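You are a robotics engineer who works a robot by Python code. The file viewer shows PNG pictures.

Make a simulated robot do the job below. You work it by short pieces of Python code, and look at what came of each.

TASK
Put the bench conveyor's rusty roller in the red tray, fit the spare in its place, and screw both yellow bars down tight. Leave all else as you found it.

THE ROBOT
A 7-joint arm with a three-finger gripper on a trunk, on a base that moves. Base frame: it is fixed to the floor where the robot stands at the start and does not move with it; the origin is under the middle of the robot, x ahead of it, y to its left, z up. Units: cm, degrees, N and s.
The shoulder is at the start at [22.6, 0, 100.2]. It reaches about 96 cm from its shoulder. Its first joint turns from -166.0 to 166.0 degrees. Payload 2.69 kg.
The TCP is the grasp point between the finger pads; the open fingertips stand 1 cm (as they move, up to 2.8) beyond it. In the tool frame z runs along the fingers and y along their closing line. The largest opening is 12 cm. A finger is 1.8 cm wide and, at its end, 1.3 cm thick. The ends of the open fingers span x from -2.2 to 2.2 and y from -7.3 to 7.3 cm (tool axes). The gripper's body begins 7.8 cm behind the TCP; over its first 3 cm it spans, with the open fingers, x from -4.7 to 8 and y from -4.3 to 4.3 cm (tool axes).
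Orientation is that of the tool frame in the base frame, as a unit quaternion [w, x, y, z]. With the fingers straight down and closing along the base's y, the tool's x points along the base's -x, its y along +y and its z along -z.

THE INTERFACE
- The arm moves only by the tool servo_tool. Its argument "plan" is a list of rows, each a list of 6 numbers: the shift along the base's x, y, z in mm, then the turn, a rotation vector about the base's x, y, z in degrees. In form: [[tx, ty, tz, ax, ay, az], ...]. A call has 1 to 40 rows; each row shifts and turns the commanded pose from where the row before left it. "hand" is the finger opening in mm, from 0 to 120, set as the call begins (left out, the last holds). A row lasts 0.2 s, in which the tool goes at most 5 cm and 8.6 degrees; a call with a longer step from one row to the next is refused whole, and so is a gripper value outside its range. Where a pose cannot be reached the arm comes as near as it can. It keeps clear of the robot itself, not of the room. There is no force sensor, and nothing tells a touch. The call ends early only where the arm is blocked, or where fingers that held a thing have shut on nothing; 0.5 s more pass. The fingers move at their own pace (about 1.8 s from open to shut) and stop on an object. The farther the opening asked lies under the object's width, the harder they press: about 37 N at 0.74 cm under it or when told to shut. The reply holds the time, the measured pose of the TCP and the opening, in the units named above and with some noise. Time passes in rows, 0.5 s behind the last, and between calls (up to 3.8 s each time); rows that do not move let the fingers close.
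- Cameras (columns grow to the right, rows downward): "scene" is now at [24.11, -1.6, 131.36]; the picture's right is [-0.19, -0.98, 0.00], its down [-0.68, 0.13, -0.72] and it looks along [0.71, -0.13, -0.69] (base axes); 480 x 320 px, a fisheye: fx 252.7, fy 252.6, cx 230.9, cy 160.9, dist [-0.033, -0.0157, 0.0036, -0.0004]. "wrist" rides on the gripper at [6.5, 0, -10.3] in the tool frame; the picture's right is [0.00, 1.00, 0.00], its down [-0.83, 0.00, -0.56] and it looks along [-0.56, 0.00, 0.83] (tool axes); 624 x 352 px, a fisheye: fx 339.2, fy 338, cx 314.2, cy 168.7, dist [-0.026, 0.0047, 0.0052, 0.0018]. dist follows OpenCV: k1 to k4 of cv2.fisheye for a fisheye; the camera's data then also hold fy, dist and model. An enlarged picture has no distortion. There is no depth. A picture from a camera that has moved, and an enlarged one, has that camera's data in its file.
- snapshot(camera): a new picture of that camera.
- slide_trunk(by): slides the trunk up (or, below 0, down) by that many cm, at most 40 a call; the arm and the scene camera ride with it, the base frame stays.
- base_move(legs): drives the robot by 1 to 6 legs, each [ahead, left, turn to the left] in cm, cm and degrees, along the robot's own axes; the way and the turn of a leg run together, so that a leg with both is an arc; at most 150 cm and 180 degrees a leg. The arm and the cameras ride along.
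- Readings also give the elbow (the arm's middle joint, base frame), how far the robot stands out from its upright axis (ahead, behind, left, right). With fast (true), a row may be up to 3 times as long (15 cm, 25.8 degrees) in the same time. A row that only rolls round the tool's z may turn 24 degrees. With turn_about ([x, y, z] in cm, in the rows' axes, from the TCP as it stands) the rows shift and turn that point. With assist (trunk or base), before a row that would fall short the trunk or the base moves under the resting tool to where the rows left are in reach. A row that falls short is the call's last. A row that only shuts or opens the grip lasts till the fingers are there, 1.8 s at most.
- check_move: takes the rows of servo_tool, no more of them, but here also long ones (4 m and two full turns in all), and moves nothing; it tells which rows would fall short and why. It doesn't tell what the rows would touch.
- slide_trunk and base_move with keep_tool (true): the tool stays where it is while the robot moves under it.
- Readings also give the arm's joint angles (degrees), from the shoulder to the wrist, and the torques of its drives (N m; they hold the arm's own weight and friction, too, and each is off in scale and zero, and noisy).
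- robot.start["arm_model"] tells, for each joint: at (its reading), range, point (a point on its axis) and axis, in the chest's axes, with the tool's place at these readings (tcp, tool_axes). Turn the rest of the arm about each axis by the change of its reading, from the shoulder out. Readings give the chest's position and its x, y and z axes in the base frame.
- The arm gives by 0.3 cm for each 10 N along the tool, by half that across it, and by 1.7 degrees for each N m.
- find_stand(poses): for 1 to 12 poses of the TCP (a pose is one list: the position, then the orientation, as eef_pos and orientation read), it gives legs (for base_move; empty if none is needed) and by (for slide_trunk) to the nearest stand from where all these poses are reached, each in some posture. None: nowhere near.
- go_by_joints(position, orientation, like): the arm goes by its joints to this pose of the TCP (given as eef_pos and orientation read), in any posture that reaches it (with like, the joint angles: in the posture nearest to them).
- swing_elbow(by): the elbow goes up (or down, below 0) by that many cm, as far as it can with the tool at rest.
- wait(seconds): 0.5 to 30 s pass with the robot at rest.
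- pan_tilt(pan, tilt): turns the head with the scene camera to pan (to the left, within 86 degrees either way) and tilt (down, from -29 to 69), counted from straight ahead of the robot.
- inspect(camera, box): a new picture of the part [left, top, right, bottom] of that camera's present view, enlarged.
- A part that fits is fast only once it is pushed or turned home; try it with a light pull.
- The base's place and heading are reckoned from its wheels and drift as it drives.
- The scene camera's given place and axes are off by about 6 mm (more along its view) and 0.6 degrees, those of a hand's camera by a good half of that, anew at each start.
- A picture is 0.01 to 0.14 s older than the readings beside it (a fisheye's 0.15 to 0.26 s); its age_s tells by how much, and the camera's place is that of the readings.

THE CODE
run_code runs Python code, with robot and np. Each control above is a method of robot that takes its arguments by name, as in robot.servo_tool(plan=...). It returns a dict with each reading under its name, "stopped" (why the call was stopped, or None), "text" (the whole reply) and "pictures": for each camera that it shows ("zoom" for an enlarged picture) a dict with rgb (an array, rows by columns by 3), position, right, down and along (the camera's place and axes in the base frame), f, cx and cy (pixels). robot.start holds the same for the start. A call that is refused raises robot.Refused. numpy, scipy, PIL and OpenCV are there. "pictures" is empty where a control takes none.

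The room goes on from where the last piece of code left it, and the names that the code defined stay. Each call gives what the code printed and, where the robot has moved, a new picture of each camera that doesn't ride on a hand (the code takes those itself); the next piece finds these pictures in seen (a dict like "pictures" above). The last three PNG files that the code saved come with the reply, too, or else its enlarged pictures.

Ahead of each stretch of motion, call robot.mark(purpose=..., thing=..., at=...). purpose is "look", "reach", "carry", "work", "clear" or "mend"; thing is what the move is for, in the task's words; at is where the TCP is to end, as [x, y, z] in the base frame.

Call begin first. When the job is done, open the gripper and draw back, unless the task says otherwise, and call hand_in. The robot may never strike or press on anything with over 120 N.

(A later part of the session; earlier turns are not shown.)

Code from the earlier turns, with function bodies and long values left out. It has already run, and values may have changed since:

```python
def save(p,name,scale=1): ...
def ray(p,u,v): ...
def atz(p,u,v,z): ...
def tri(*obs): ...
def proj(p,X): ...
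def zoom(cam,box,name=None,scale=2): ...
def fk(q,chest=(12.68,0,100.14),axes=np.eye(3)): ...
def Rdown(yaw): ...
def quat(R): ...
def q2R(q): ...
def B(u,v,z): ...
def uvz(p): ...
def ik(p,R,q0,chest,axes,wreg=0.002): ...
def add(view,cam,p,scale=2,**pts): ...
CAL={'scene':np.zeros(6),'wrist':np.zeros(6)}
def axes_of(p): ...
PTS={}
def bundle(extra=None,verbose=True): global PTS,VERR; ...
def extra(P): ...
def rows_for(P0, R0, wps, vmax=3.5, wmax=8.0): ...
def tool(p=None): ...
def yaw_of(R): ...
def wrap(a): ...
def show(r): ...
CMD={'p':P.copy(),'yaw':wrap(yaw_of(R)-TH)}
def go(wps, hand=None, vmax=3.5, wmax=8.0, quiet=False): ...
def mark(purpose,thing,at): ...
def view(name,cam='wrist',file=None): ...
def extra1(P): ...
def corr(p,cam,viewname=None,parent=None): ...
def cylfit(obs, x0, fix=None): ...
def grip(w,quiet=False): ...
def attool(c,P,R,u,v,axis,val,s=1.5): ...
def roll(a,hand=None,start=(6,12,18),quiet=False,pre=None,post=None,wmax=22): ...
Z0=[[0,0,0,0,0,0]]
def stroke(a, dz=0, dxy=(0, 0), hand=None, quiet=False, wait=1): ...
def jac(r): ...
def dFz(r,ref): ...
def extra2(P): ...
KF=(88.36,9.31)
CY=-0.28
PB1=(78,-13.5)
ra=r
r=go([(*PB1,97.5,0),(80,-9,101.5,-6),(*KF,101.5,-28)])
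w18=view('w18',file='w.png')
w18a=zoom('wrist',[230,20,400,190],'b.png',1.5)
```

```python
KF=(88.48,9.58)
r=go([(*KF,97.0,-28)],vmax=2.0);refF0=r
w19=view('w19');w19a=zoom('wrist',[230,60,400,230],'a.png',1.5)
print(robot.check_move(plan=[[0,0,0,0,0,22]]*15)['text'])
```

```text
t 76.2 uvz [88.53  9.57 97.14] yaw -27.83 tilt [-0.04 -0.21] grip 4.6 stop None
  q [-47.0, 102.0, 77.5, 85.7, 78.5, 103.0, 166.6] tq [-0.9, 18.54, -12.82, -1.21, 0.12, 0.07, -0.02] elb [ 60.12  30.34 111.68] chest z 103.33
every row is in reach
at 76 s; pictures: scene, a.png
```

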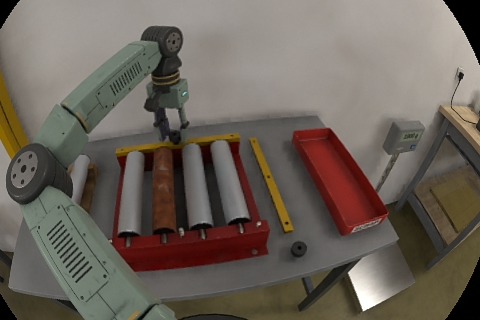

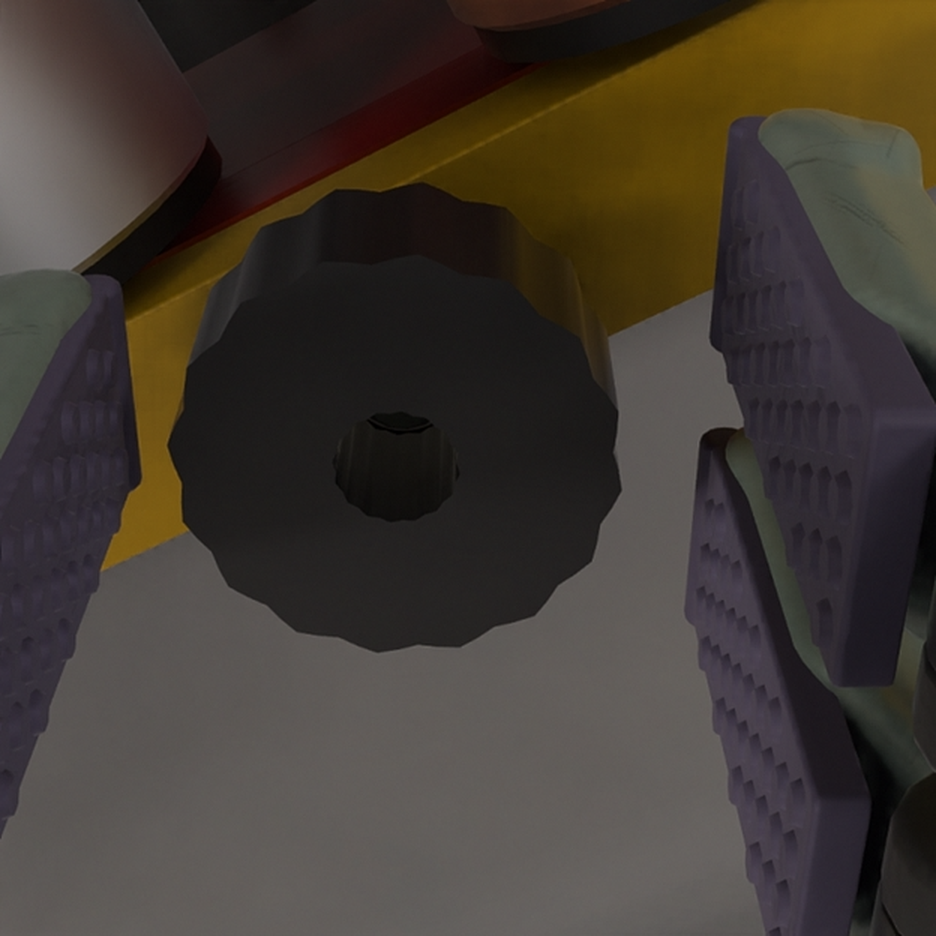

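```python
KF=(88.43,9.49)
d=B(-.05,-.09,0)*10
r=robot.servo_tool(plan=[[*map(float,d),0,0,0]]+Z0*2,hand=24);CMD['p']=CMD['p']+d/10;show(r)
mark('work','knob of the far yellow bar',(*KF,97.8))
r=stroke(330,dz=0.12);refF=r;nF=1
w20=view('w20');w20a=zoom('wrist',[230,60,400,230],'a.png',1.5)
r=stroke(-330,dz=0.0,hand=44,quiet=True)
r=grip(24,True);za=tool()[0][2]
r=stroke(330,dz=0.4);nF+=1
F=dFz(r,refF);zz=tool()[0][2];print(nF,'rise',zz-za,'cmd z',CMD['p'][2],'pull',F)
w21=view('w21',file='w.png');w21a=zoom('wrist',[230,60,400,230],'b.png',1.5)
```

```text
t 76.9 uvz [88.27  9.3  97.04] yaw -27.92 tilt [-0.08 -0.27] grip 3.29 stop None
  q [-46.9, 102.0, 77.4, 85.8, 78.4, 103.0, 166.4] tq [-1.88, 18.89, -12.59, -2.14, 1.03, 0.08, -0.08] elb [ 59.86  30.13 112.02] chest z 103.33
t 80.9 uvz [88.38  9.36 97.23] yaw -57.91 tilt [-0.22 -0.04] grip 3.29 stop None
  q [-48.1, 114.6, 90.5, 85.6, 65.4, 91.5, -159.6] tq [-1.77, 18.44, -12.08, -4.34, 1.47, -0.59, -0.01] elb [ 58.15  28.78 118.26] chest z 103.28
t 90.5 uvz [88.41  9.26 97.32] yaw -57.97 tilt [-0.21 -0.16] grip 3.29 stop None
  q [-48.0, 114.2, 89.9, 85.3, 65.6, 92.1, -159.6] tq [-1.66, 21.63, -14.9, -5.89, 1.69, -0.29, -0.03] elb [ 57.93  28.93 117.97] chest z 103.2
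2 rise 0.18712986310627855 cmd z 97.52000000000001 pull 8.281351768037291
at 90 s; pictures: scene, a.png, w.png, b.png
```

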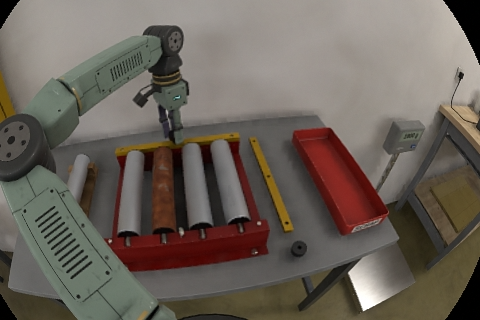

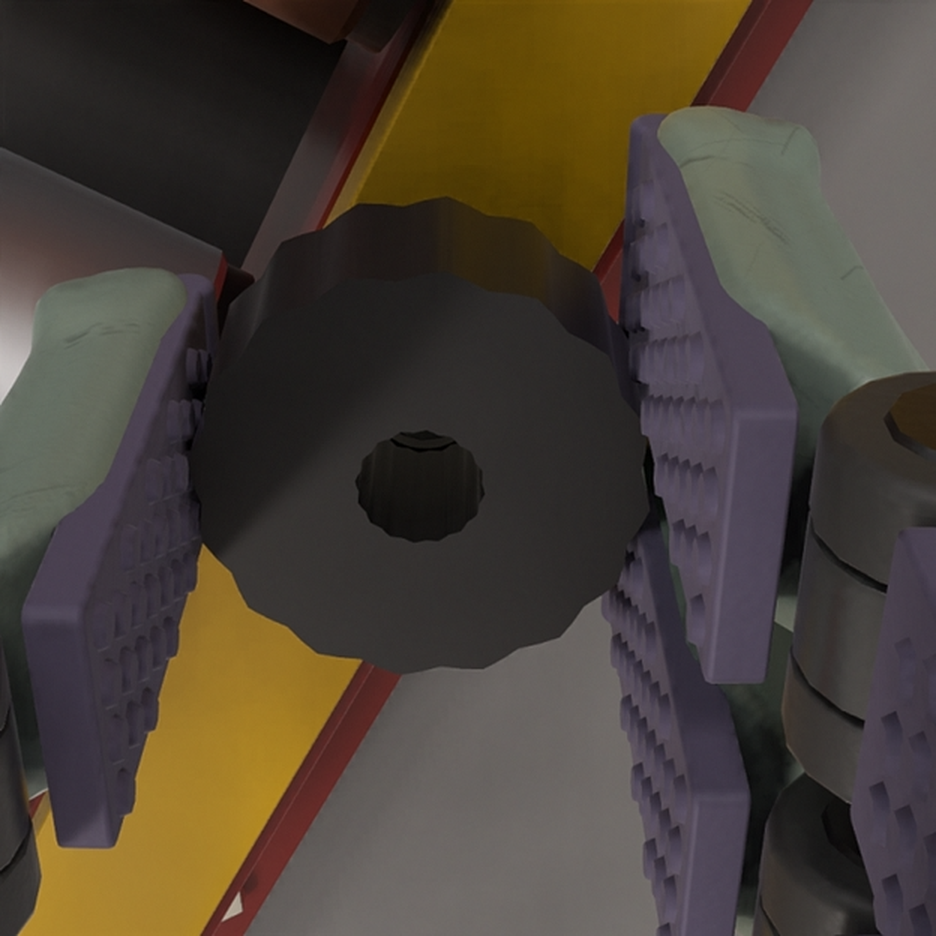

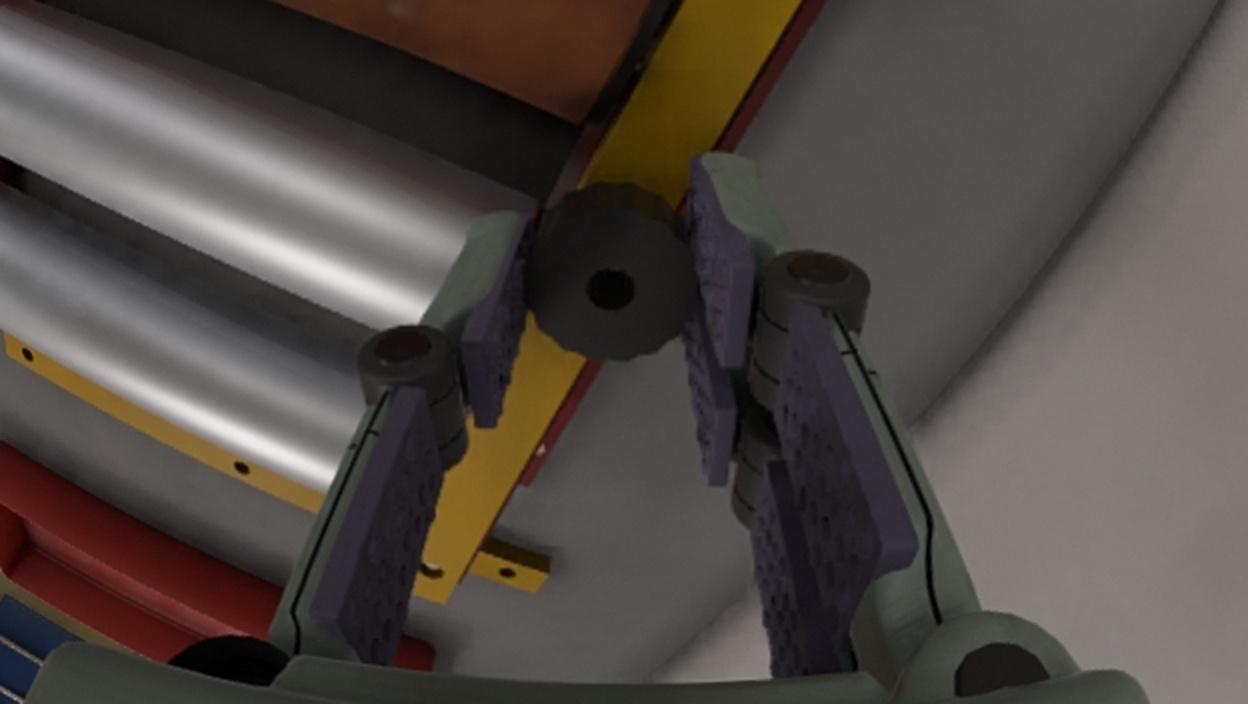

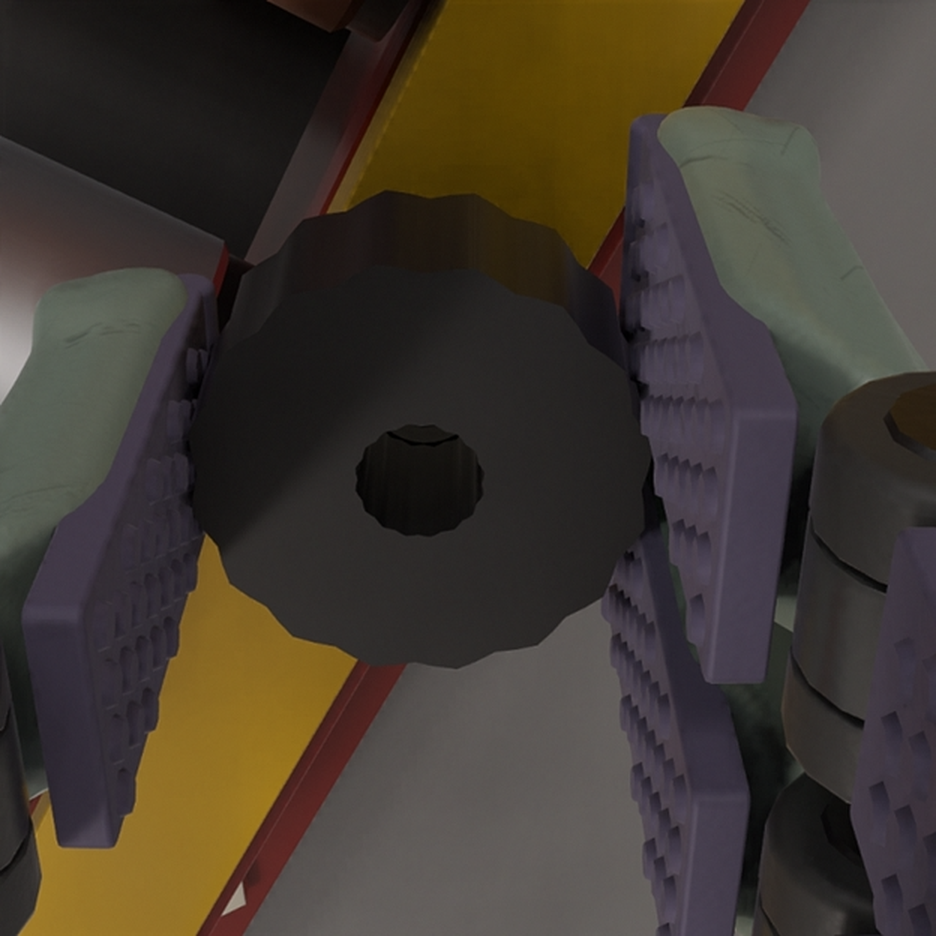

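```python
for k in range(4):
    r=stroke(-330,dz=-0.28,dxy=(-.03,-.15) if k==0 else (0,0),hand=44,quiet=True)
    r=grip(24,True);za=tool()[0][2]
    r=stroke(330,dz=0.4);nF+=1
    F=dFz(r,refF);zz=tool()[0][2];print(nF,'rise',zz-za,'cmd z',CMD['p'][2],'pull',F)
    if F<4.5 or r['stopped'] or CMD['p'][2]-zz<0.05: break
KF=tuple(uvz(CMD['p'])[:2]);print(KF)
w22=view('w22');w22a=zoom('wrist',[230,60,400,230],'b.png',1.5)
zoom('scene',[145,105,205,165],'c.png');
```

```text
t 100.6 uvz [88.39  9.3  97.52] yaw -57.87 tilt [-0.05 -0.18] grip 3.28 stop None
  q [-48.1, 114.5, 90.0, 85.5, 65.4, 91.7, -159.8] tq [-0.34, 21.1, -15.61, -4.34, 0.23, -0.21, -0.01] elb [ 58.06  29.02 118.24] chest z 103.29
3 rise 0.24666954496279914 cmd z 97.64000000000001 pull 7.6823755203022595
t 110.3 uvz [88.43  9.28 97.47] yaw -58.18 tilt [-0.11 -0.21] grip 3.31 stop None
  q [-48.0, 114.2, 89.6, 85.3, 65.7, 92.1, -159.6] tq [-0.4, 21.07, -14.71, -4.46, 0.26, 0.07, -0.09] elb [ 58.48  29.01 118.15] chest z 103.32
4 rise 0.060005661370666985 cmd z 97.76000000000002 pull 6.623842378987098
t 120.3 uvz [88.34  9.3  97.95] yaw -57.92 tilt [-0.05  0.13] grip 3.28 stop None
  q [-47.7, 114.4, 89.3, 84.9, 65.8, 92.9, -159.8] tq [-1.21, 18.21, -11.98, -3.01, 0.03, 0.05, -0.05] elb [ 58.24  28.9  118.35] chest z 103.32
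5 rise 0.30985415877145783 cmd z 97.88000000000002 pull -1.0707666164875211
(np.float64(88.4), np.float64(9.340000000000002))
at 120 s; pictures: scene, b.png, c.png
```

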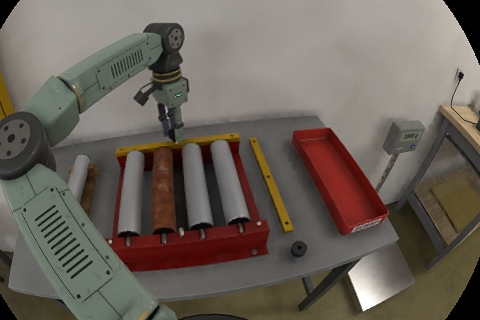

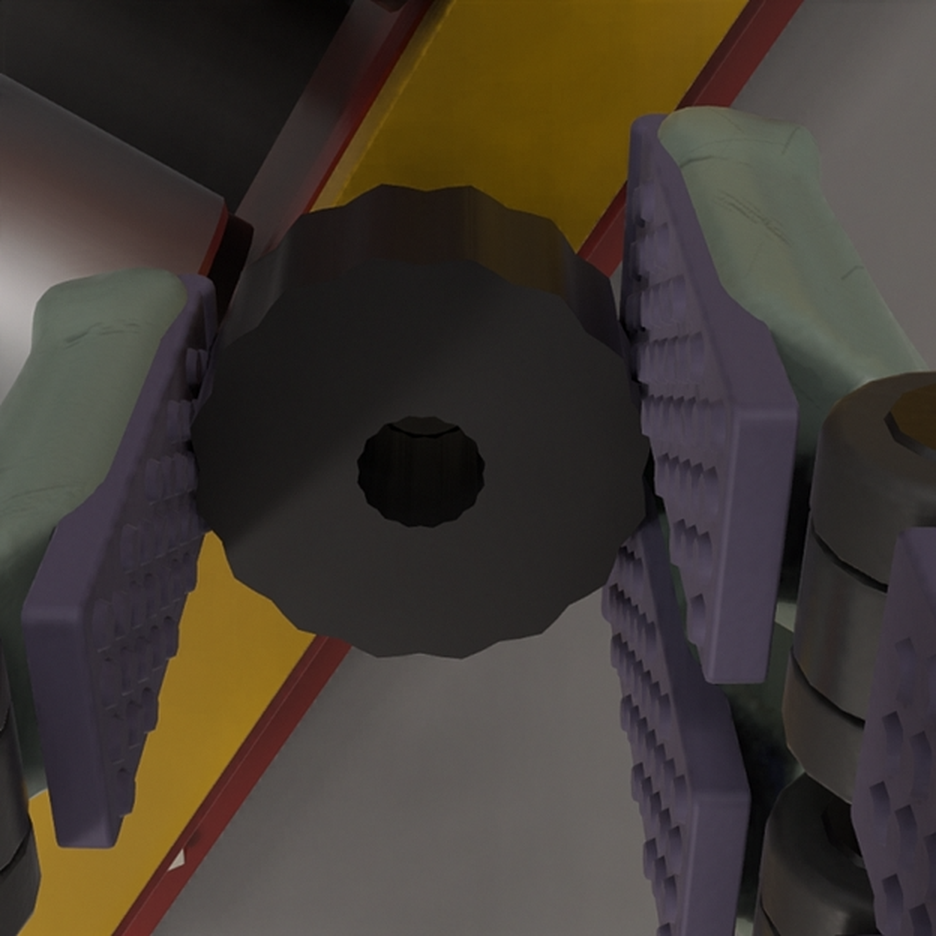

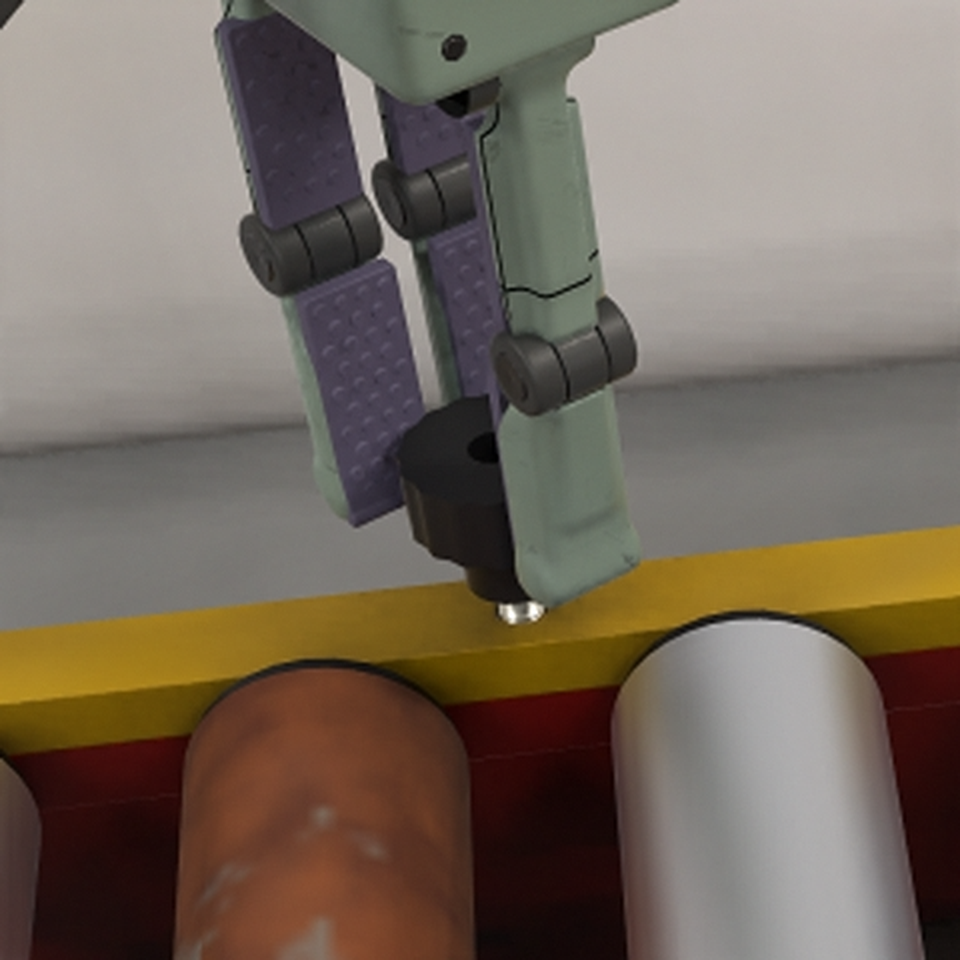

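```python
PK2=(90.5,-19.8)
def check(wps):
    W=[(B(*w[:3]),w[3]-CMD['yaw']) for w in wps]
    t=robot.check_move(plan=rows_for(CMD['p'],None,W))['text'];print(t);return t.startswith('every row is in reach')
if check([(*KF,101,302),(90,-14,100,275),(*PK2,95,270),(*PK2,89,270)]):
    mark('carry','knob of the far yellow bar',(*PK2,88.9))
    r=go([(*KF,100.8,302)],vmax=1.0)
    w23=view('w23');w23a=zoom('wrist',[230,10,400,180],'a.png',1.5)
    s23a=zoom('scene',[145,95,205,155],'c.png')
    if tool()[0][2]>100.5 and r['grip_width']>3:
        r=go([(90,-14,100,275),(*PK2,95,270),(*PK2,90,270)]);ra=r
        r=go([(*PK2,88.8,270)],vmax=0.5);print(dFz(r,ra))
        w24=view('w24',file='w.png')
```

```text
every row is in reach
t 121.5 uvz [ 88.36   9.22 100.83] yaw -58.17 tilt [-0.1   0.15] grip 3.28 stop None
  q [-47.2, 116.4, 87.9, 82.3, 64.1, 95.4, -158.6] tq [-0.17, 17.75, -11.81, -3.48, 0.02, 0.19, 0.0] elb [ 57.99  28.18 119.36] chest z 103.32
t 124.5 uvz [ 90.42 -19.88  90.02] yaw -89.94 tilt [ 0.2 -0.1] grip 3.28 stop None
  q [-8.8, 105.8, 97.2, 67.4, 72.8, 89.4, -147.5] tq [-1.15, 21.5, -11.41, -2.29, 0.17, 0.02, -0.05] elb [ 68.49   8.8  112.91] chest z 103.32
t 125.5 uvz [ 90.4  -20.06  89.01] yaw -89.82 tilt [ 0.11 -0.08] grip 3.28 stop None
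  q [-8.9, 105.1, 97.7, 68.0, 73.2, 88.6, -147.8] tq [-0.77, 19.7, -9.91, -2.02, 0.23, 0.0, -0.02] elb [ 68.52   8.93 112.28] chest z 103.32
-3.699179609193785
at 126 s; pictures: scene, a.png, c.png, w.png
```

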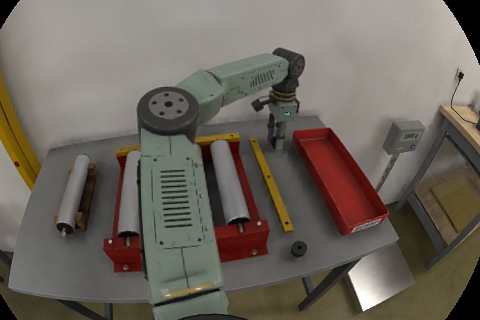

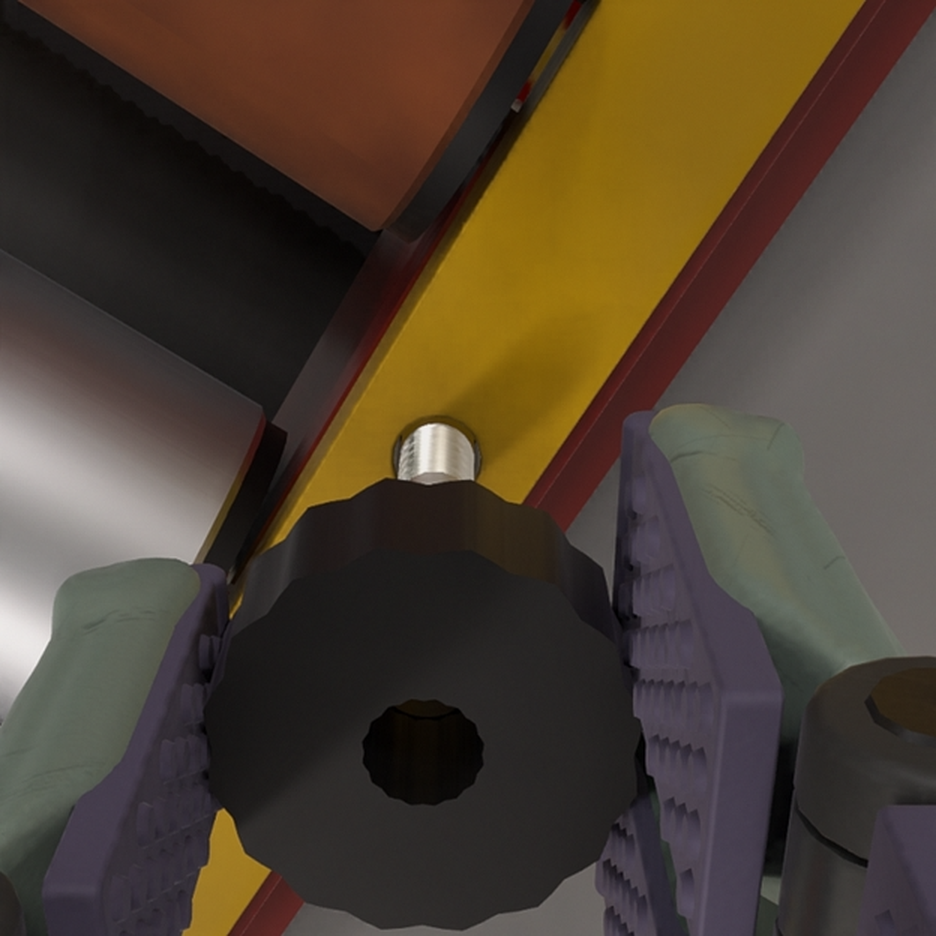

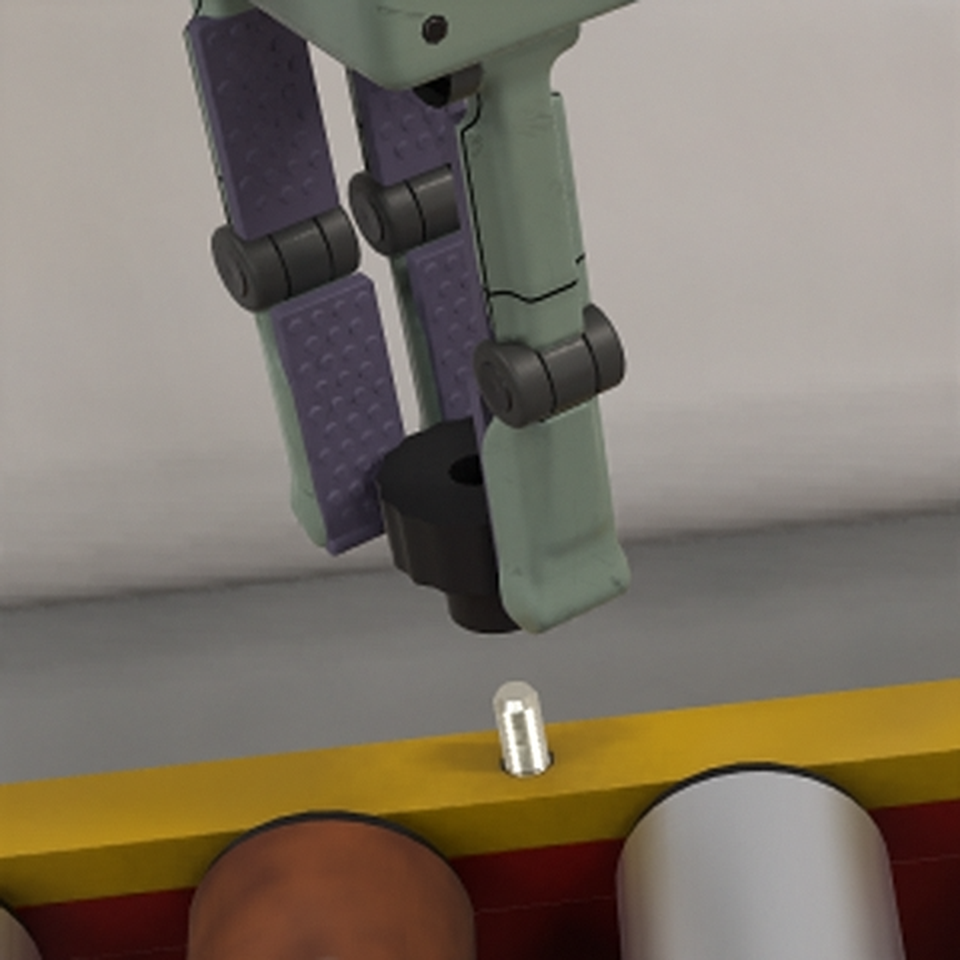

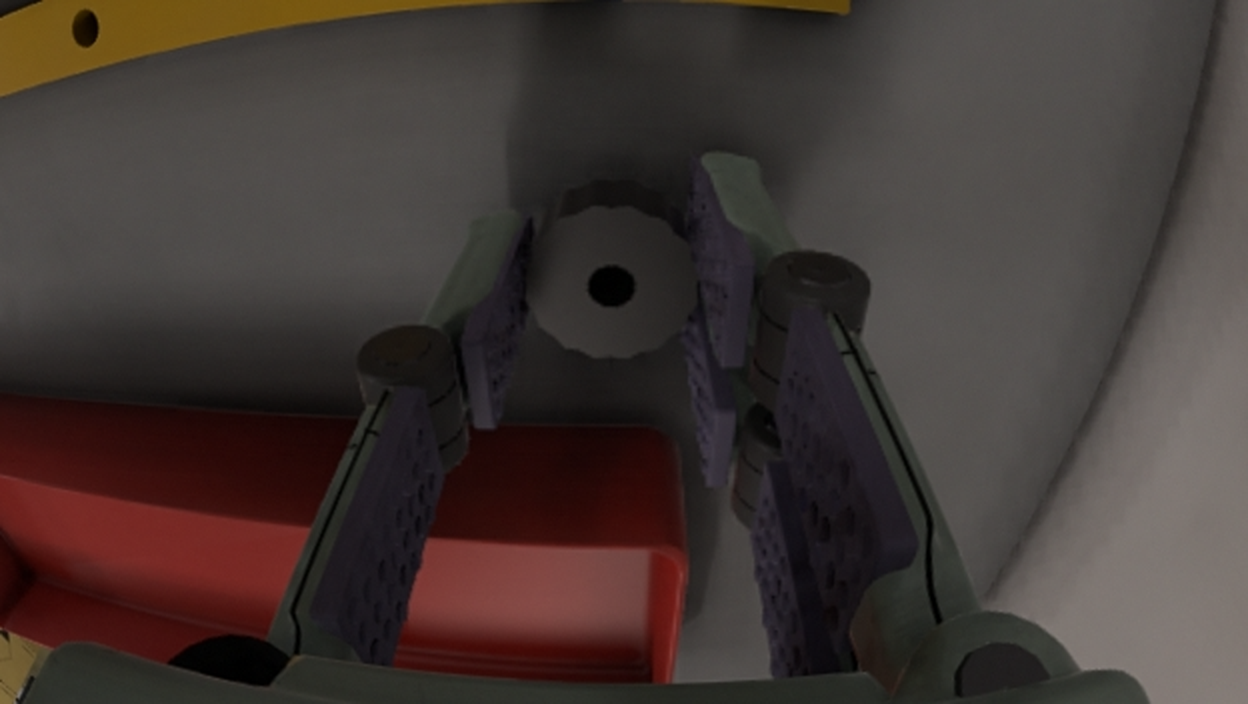

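```python
mark('clear','knob of the far yellow bar',(*PK2,96))
r=grip(44);knobF_park=(tool(),dict(CMD))
w25=view('w25');w25a=zoom('wrist',[230,60,400,230],'a.png',1.5)
mark('reach','far yellow bar',(*KF,94.9))
r=go([(*PK2,95.5,270),(90,-14,100,270),(*KF,100,270+CY)])
w26=view('w26',file='w.png');w26a=zoom('wrist',[190,60,430,300],'b.png',1.5)
c=corr(w26a,'wrist','w26');print(proj(c,[B(*KF,94.96),PTS['hFR']])*1.5)
```

```text
t 126.3 uvz [ 90.43 -19.88  88.87] yaw -89.87 tilt [ 0.2  -0.08] grip 4.42 stop None
  q [-9.0, 105.0, 97.8, 68.1, 73.3, 88.4, -147.9] tq [-0.27, 21.95, -11.79, -2.78, 0.0, 0.19, 0.0] elb [ 68.37   8.55 112.07] chest z 103.31
t 129.3 uvz [ 88.35   9.31 100.1 ] yaw -90.4 tilt [-0.02 -0.14] grip 4.42 stop None
  q [-47.4, 112.9, 84.9, 83.0, 67.5, 97.3, -127.7] tq [-0.03, 18.28, -11.73, -3.1, 0.06, 0.17, -0.02] elb [ 58.42  29.06 117.4 ] chest z 103.35
[[463.26 185.03]
 [469.15 792.83]]
at 129 s; pictures: scene, a.png, w.png, b.png
```

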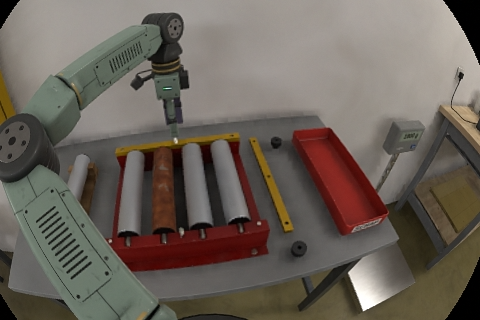

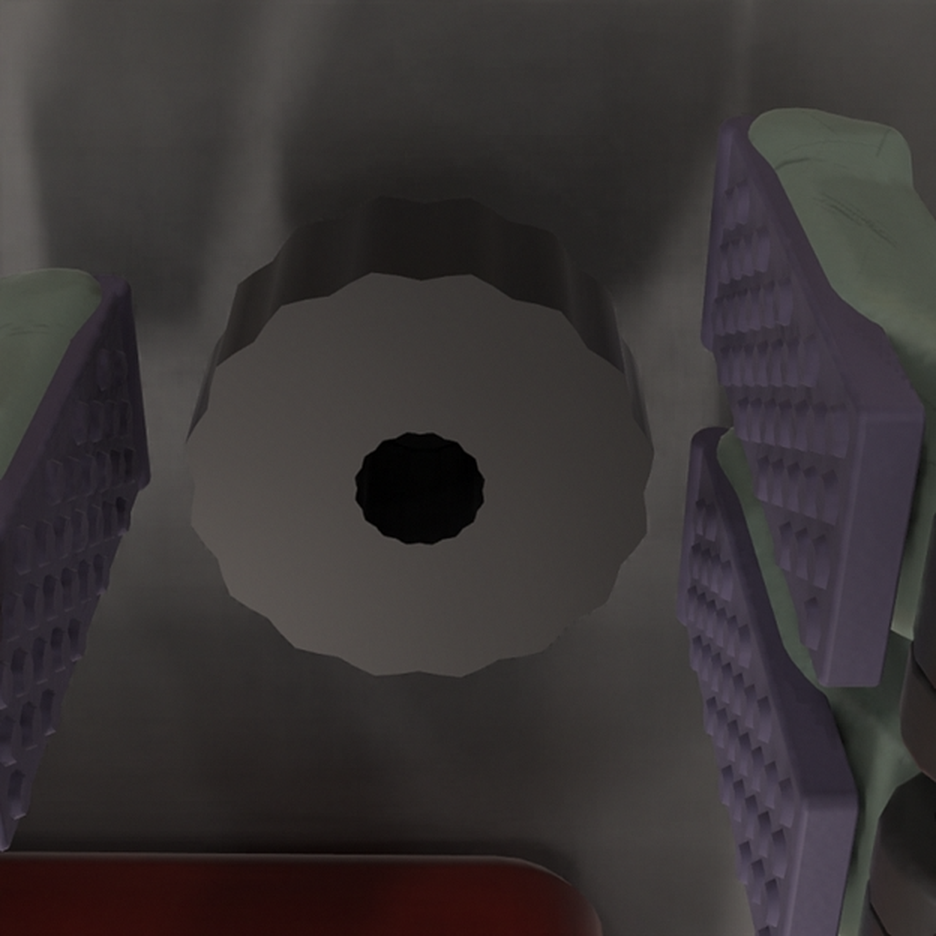

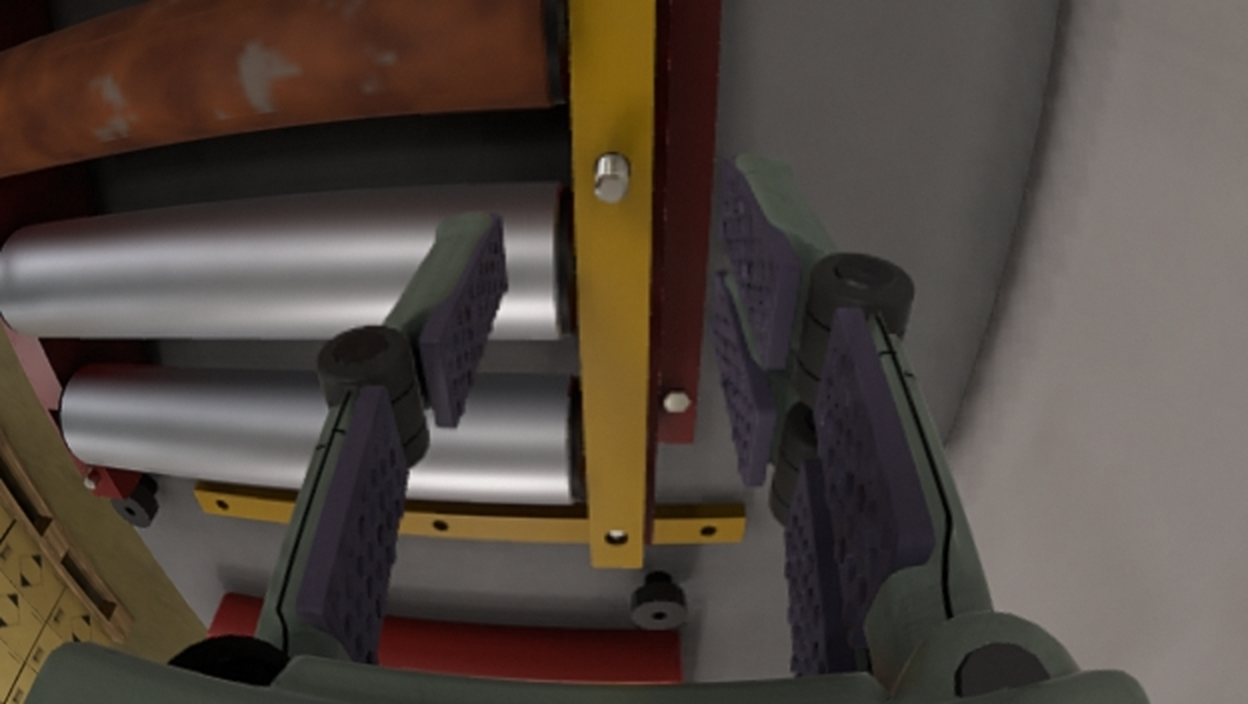

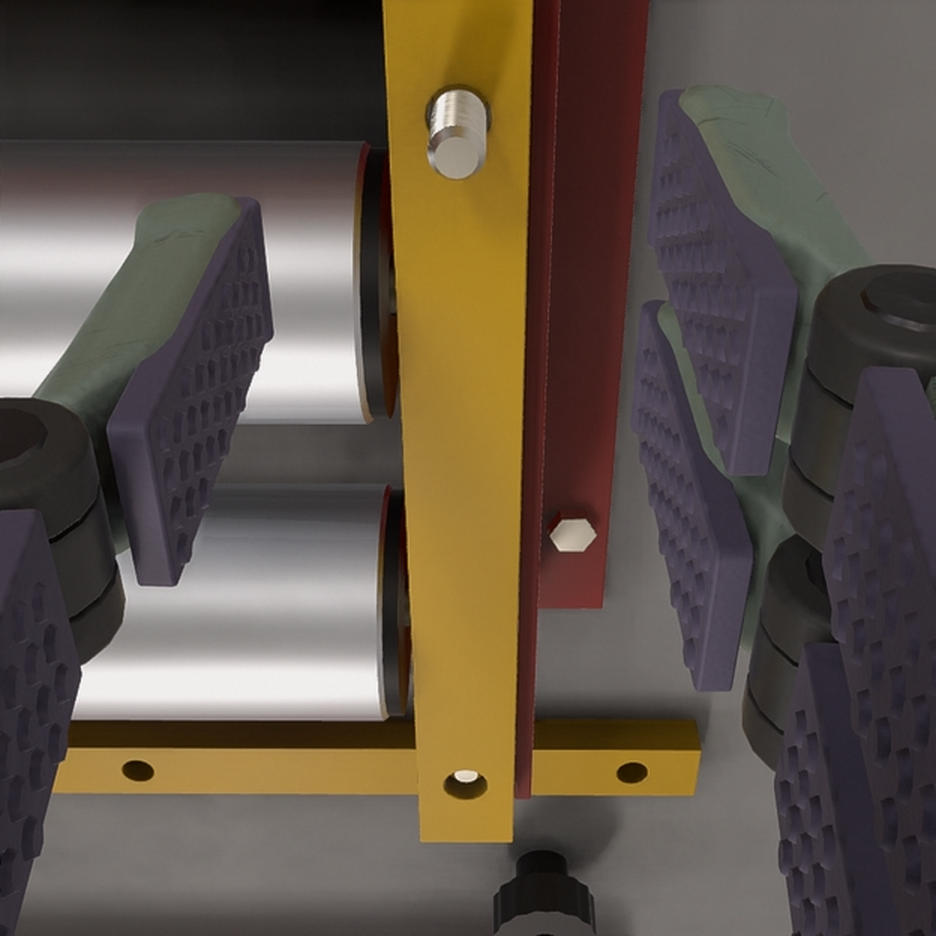

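```python
print(w26['age_s'],w26a['age_s'])
w27=view('w27');w27a=zoom('wrist',[190,60,430,300],'b.png',1.5)
print(uvz(tool(w27)[0]),w27['age_s'])
c=corr(w27a,'wrist','w27');print(proj(c,[B(*KF,94.96),PTS['hFR']])*1.5)
```

```text
0.221 0.221
[ 88.35   9.31 100.1 ] 0.221
[[463.26 185.03]
 [469.15 792.83]]
at 129 s; pictures: b.png
```

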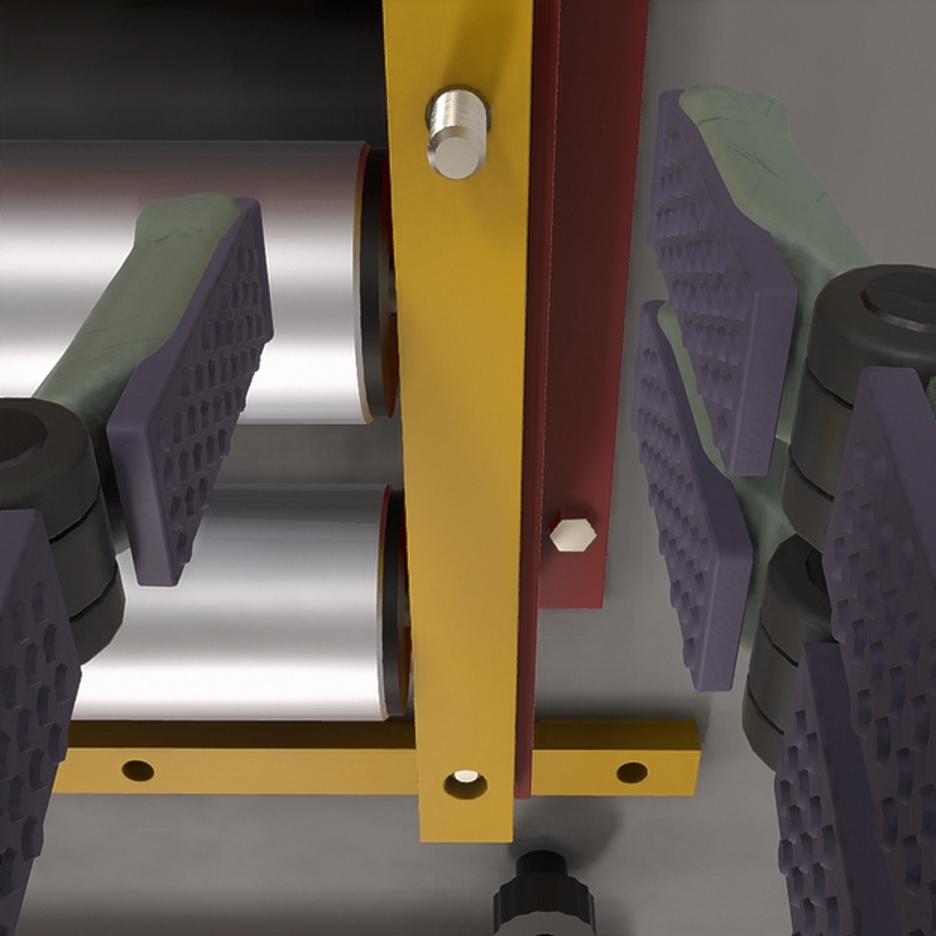

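```python
def go(wps,hand=None,vmax=3.5,wmax=8.0,quiet=False,settle=1):
    W=[(B(*w[:3]),w[3]-CMD['yaw']) for w in wps]
    rows=rows_for(CMD['p'],None,W,vmax,wmax)+Z0*settle
    kw={} if hand is None else {'hand':hand}
    r=robot.servo_tool(plan=rows,**kw)
    CMD['p']=W[-1][0];CMD['yaw']=wps[-1][3]
    if not quiet: show(r)
    if r['stopped']: print(r['text'])
    return r
r=go([(*KF,94.85,270+CY)],hand=36,vmax=2.0);ra=r
w28=view('w28');w28a=zoom('wrist',[190,100,430,340],'a.png',1.5)
c=corr(w28a,'wrist','w28');print(proj(c,[B(*KF,94.96),PTS['hFR']])*1.5)
```

```text
t 130.8 uvz [88.38  9.25 94.95] yaw -90.35 tilt [-0.05 -0.22] grip 3.55 stop None
  q [-48.2, 108.7, 87.3, 87.3, 71.3, 93.3, -129.6] tq [-0.76, 18.33, -12.39, -2.42, 0.11, 0.06, -0.06] elb [ 58.51  29.8  115.16] chest z 103.3
[[452.37 218.86]
 [464.   829.5 ]]
at 131 s; pictures: scene, a.png
```

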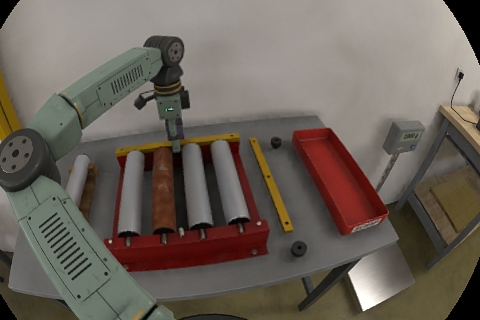

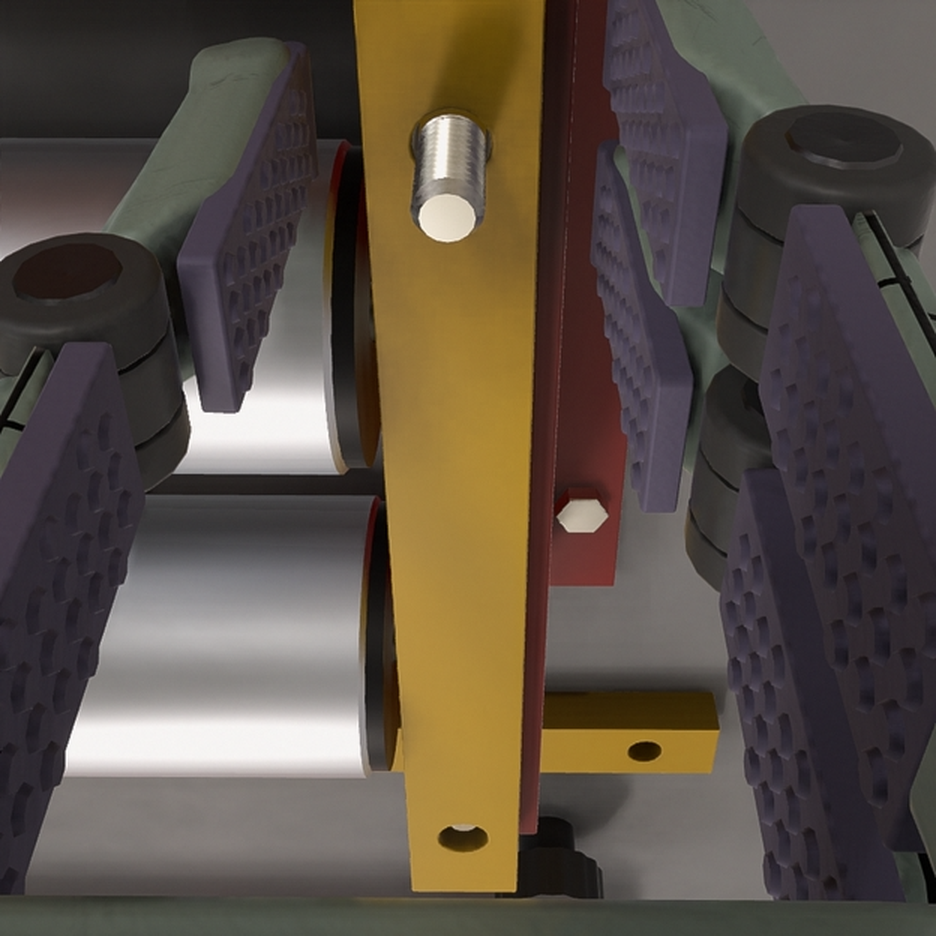

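```python
r=grip(10);barF_pick=(tool(),dict(CMD))
w29=view('w29');w29a=zoom('wrist',[190,100,430,340],'a.png',1.5)
PB2=(69.3,-19.6)
mark('carry','far yellow bar',(*PB2,88.0))
r=go([(*KF,100.3,270+CY)],vmax=0.9,settle=0)
w30=view('w30');w30a=zoom('wrist',[190,100,430,340],'b.png',1.5)
s30=view('s30','scene');s30a=zoom('scene',[105,90,255,240],'c.png')
```

```text
t 131.8 uvz [88.37  9.24 94.95] yaw -90.31 tilt [-0.05 -0.2 ] grip 2.16 stop None
  q [-48.2, 108.7, 87.3, 87.3, 71.2, 93.3, -129.7] tq [-0.76, 17.86, -12.47, -2.84, 0.16, 0.05, 0.0] elb [ 58.51  29.8  115.16] chest z 103.29
t 133.9 uvz [ 88.33   9.37 100.29] yaw -90.38 tilt [-0.03 -0.11] grip 2.16 stop None
  q [-47.3, 112.6, 84.4, 82.8, 67.9, 97.8, -127.8] tq [-0.23, 19.09, -13.31, -3.44, -0.04, 0.19, -0.07] elb [ 58.57  28.45 117.37] chest z 103.29
at 134 s; pictures: scene, a.png, b.png, c.png
```

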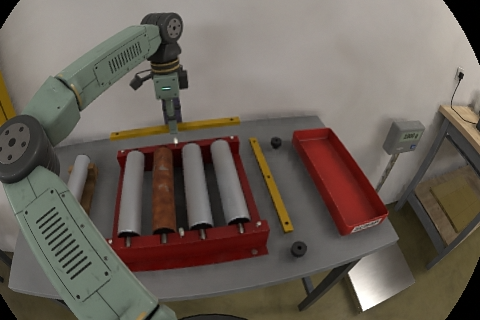

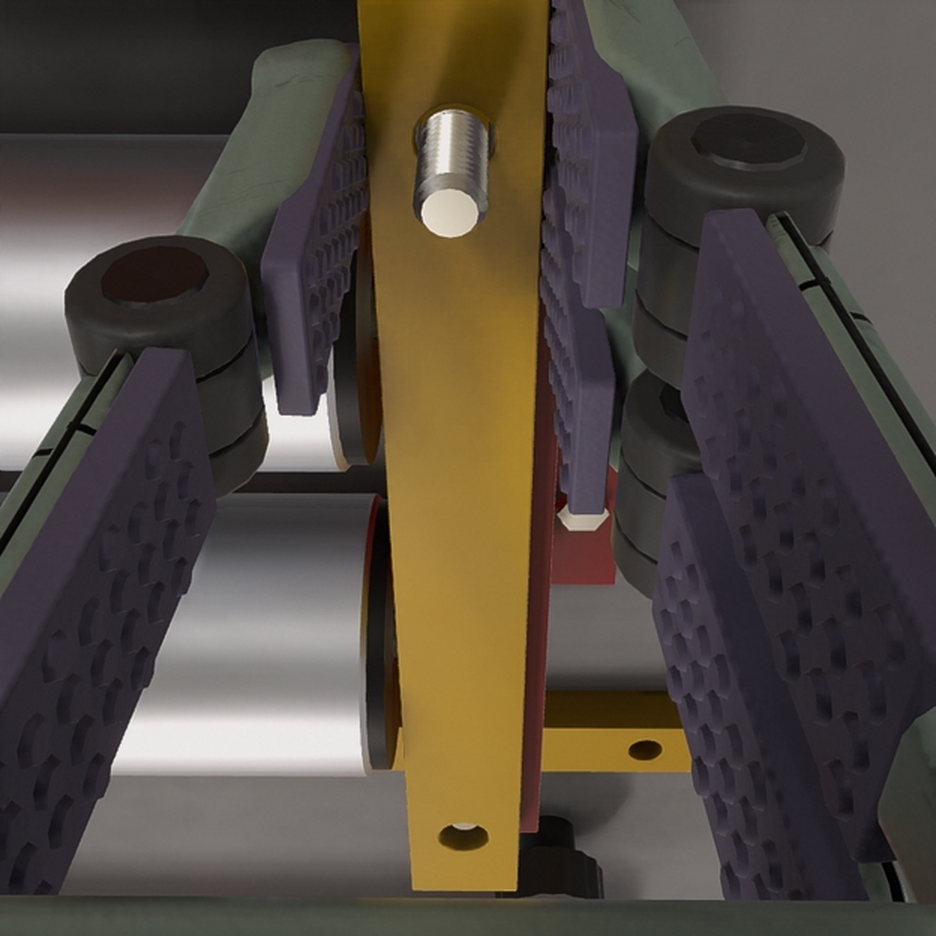

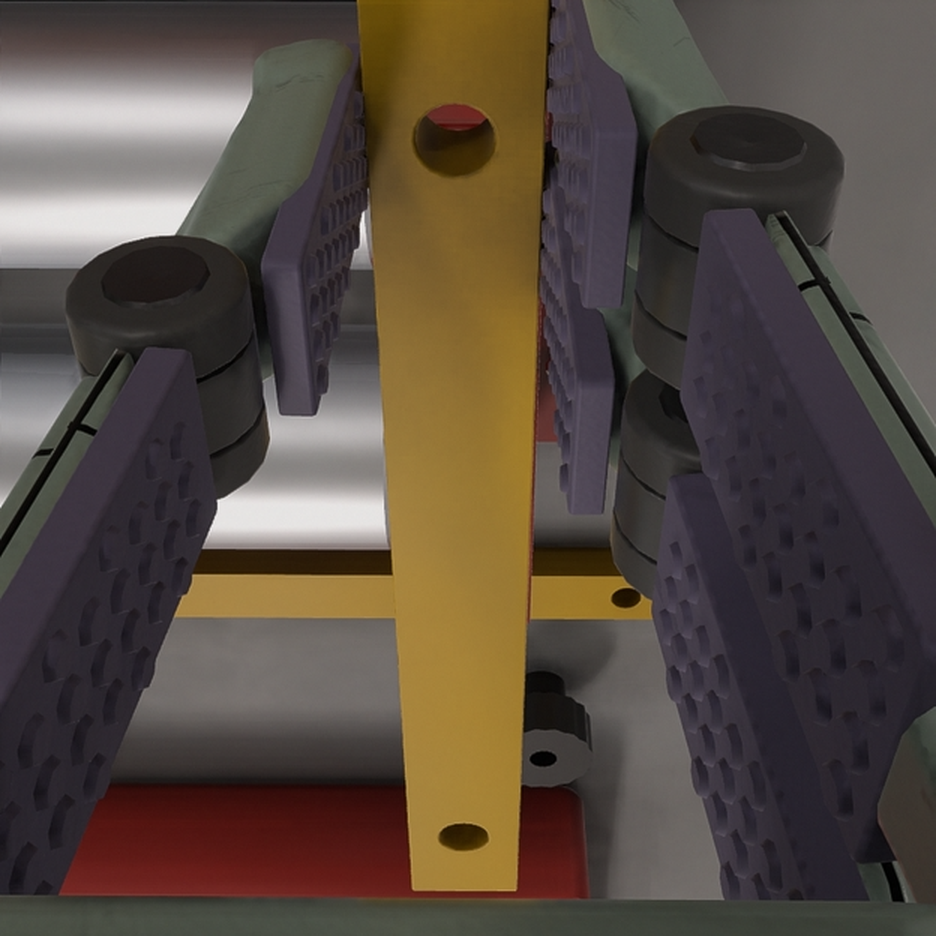

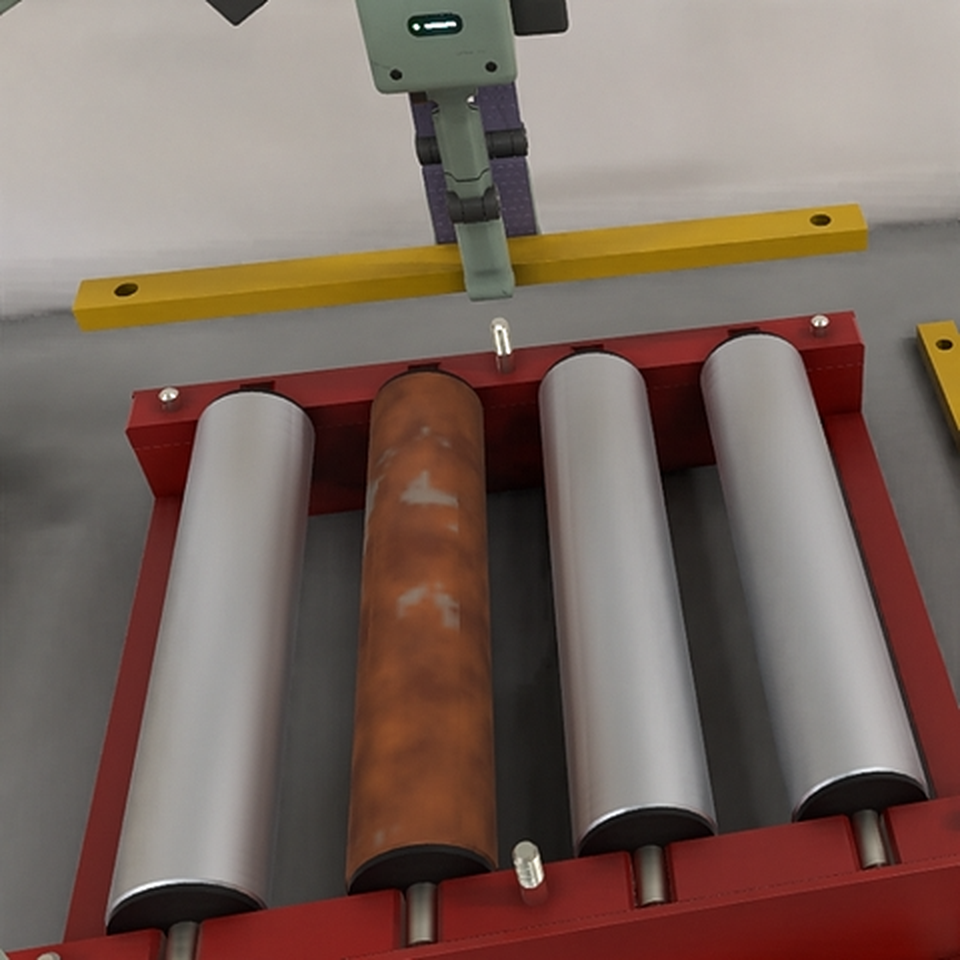

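```python
r=go([(78,-7,101,215),(*PB2,99.5,180),(*PB2,89.2,180)],settle=0);ra=r
r=go([(*PB2,87.85,180)],vmax=0.5,settle=0);print(dFz(r,ra))
w31=view('w31',file='w.png')
```

```text
t 137.7 uvz [ 69.19 -19.58  89.18] yaw -179.76 tilt [-0.17 -0.07] grip 2.16 stop None
  q [-21.7, 103.4, 84.7, 113.2, 75.6, 89.4, -92.2] tq [-1.3, 15.08, -13.89, -2.09, 0.22, 0.02, -0.06] elb [ 67.09  16.35 112.32] chest z 103.29
t 138.9 uvz [ 69.33 -19.76  88.07] yaw -179.7 tilt [-0.17 -0.17] grip 2.16 stop None
  q [-21.6, 102.7, 86.0, 113.4, 76.6, 88.5, -92.3] tq [-0.14, 15.4, -12.77, -1.89, 0.36, 0.07, -0.1] elb [ 67.32  16.35 111.36] chest z 103.3
-1.7787838704639354
at 139 s; pictures: scene, w.png
```

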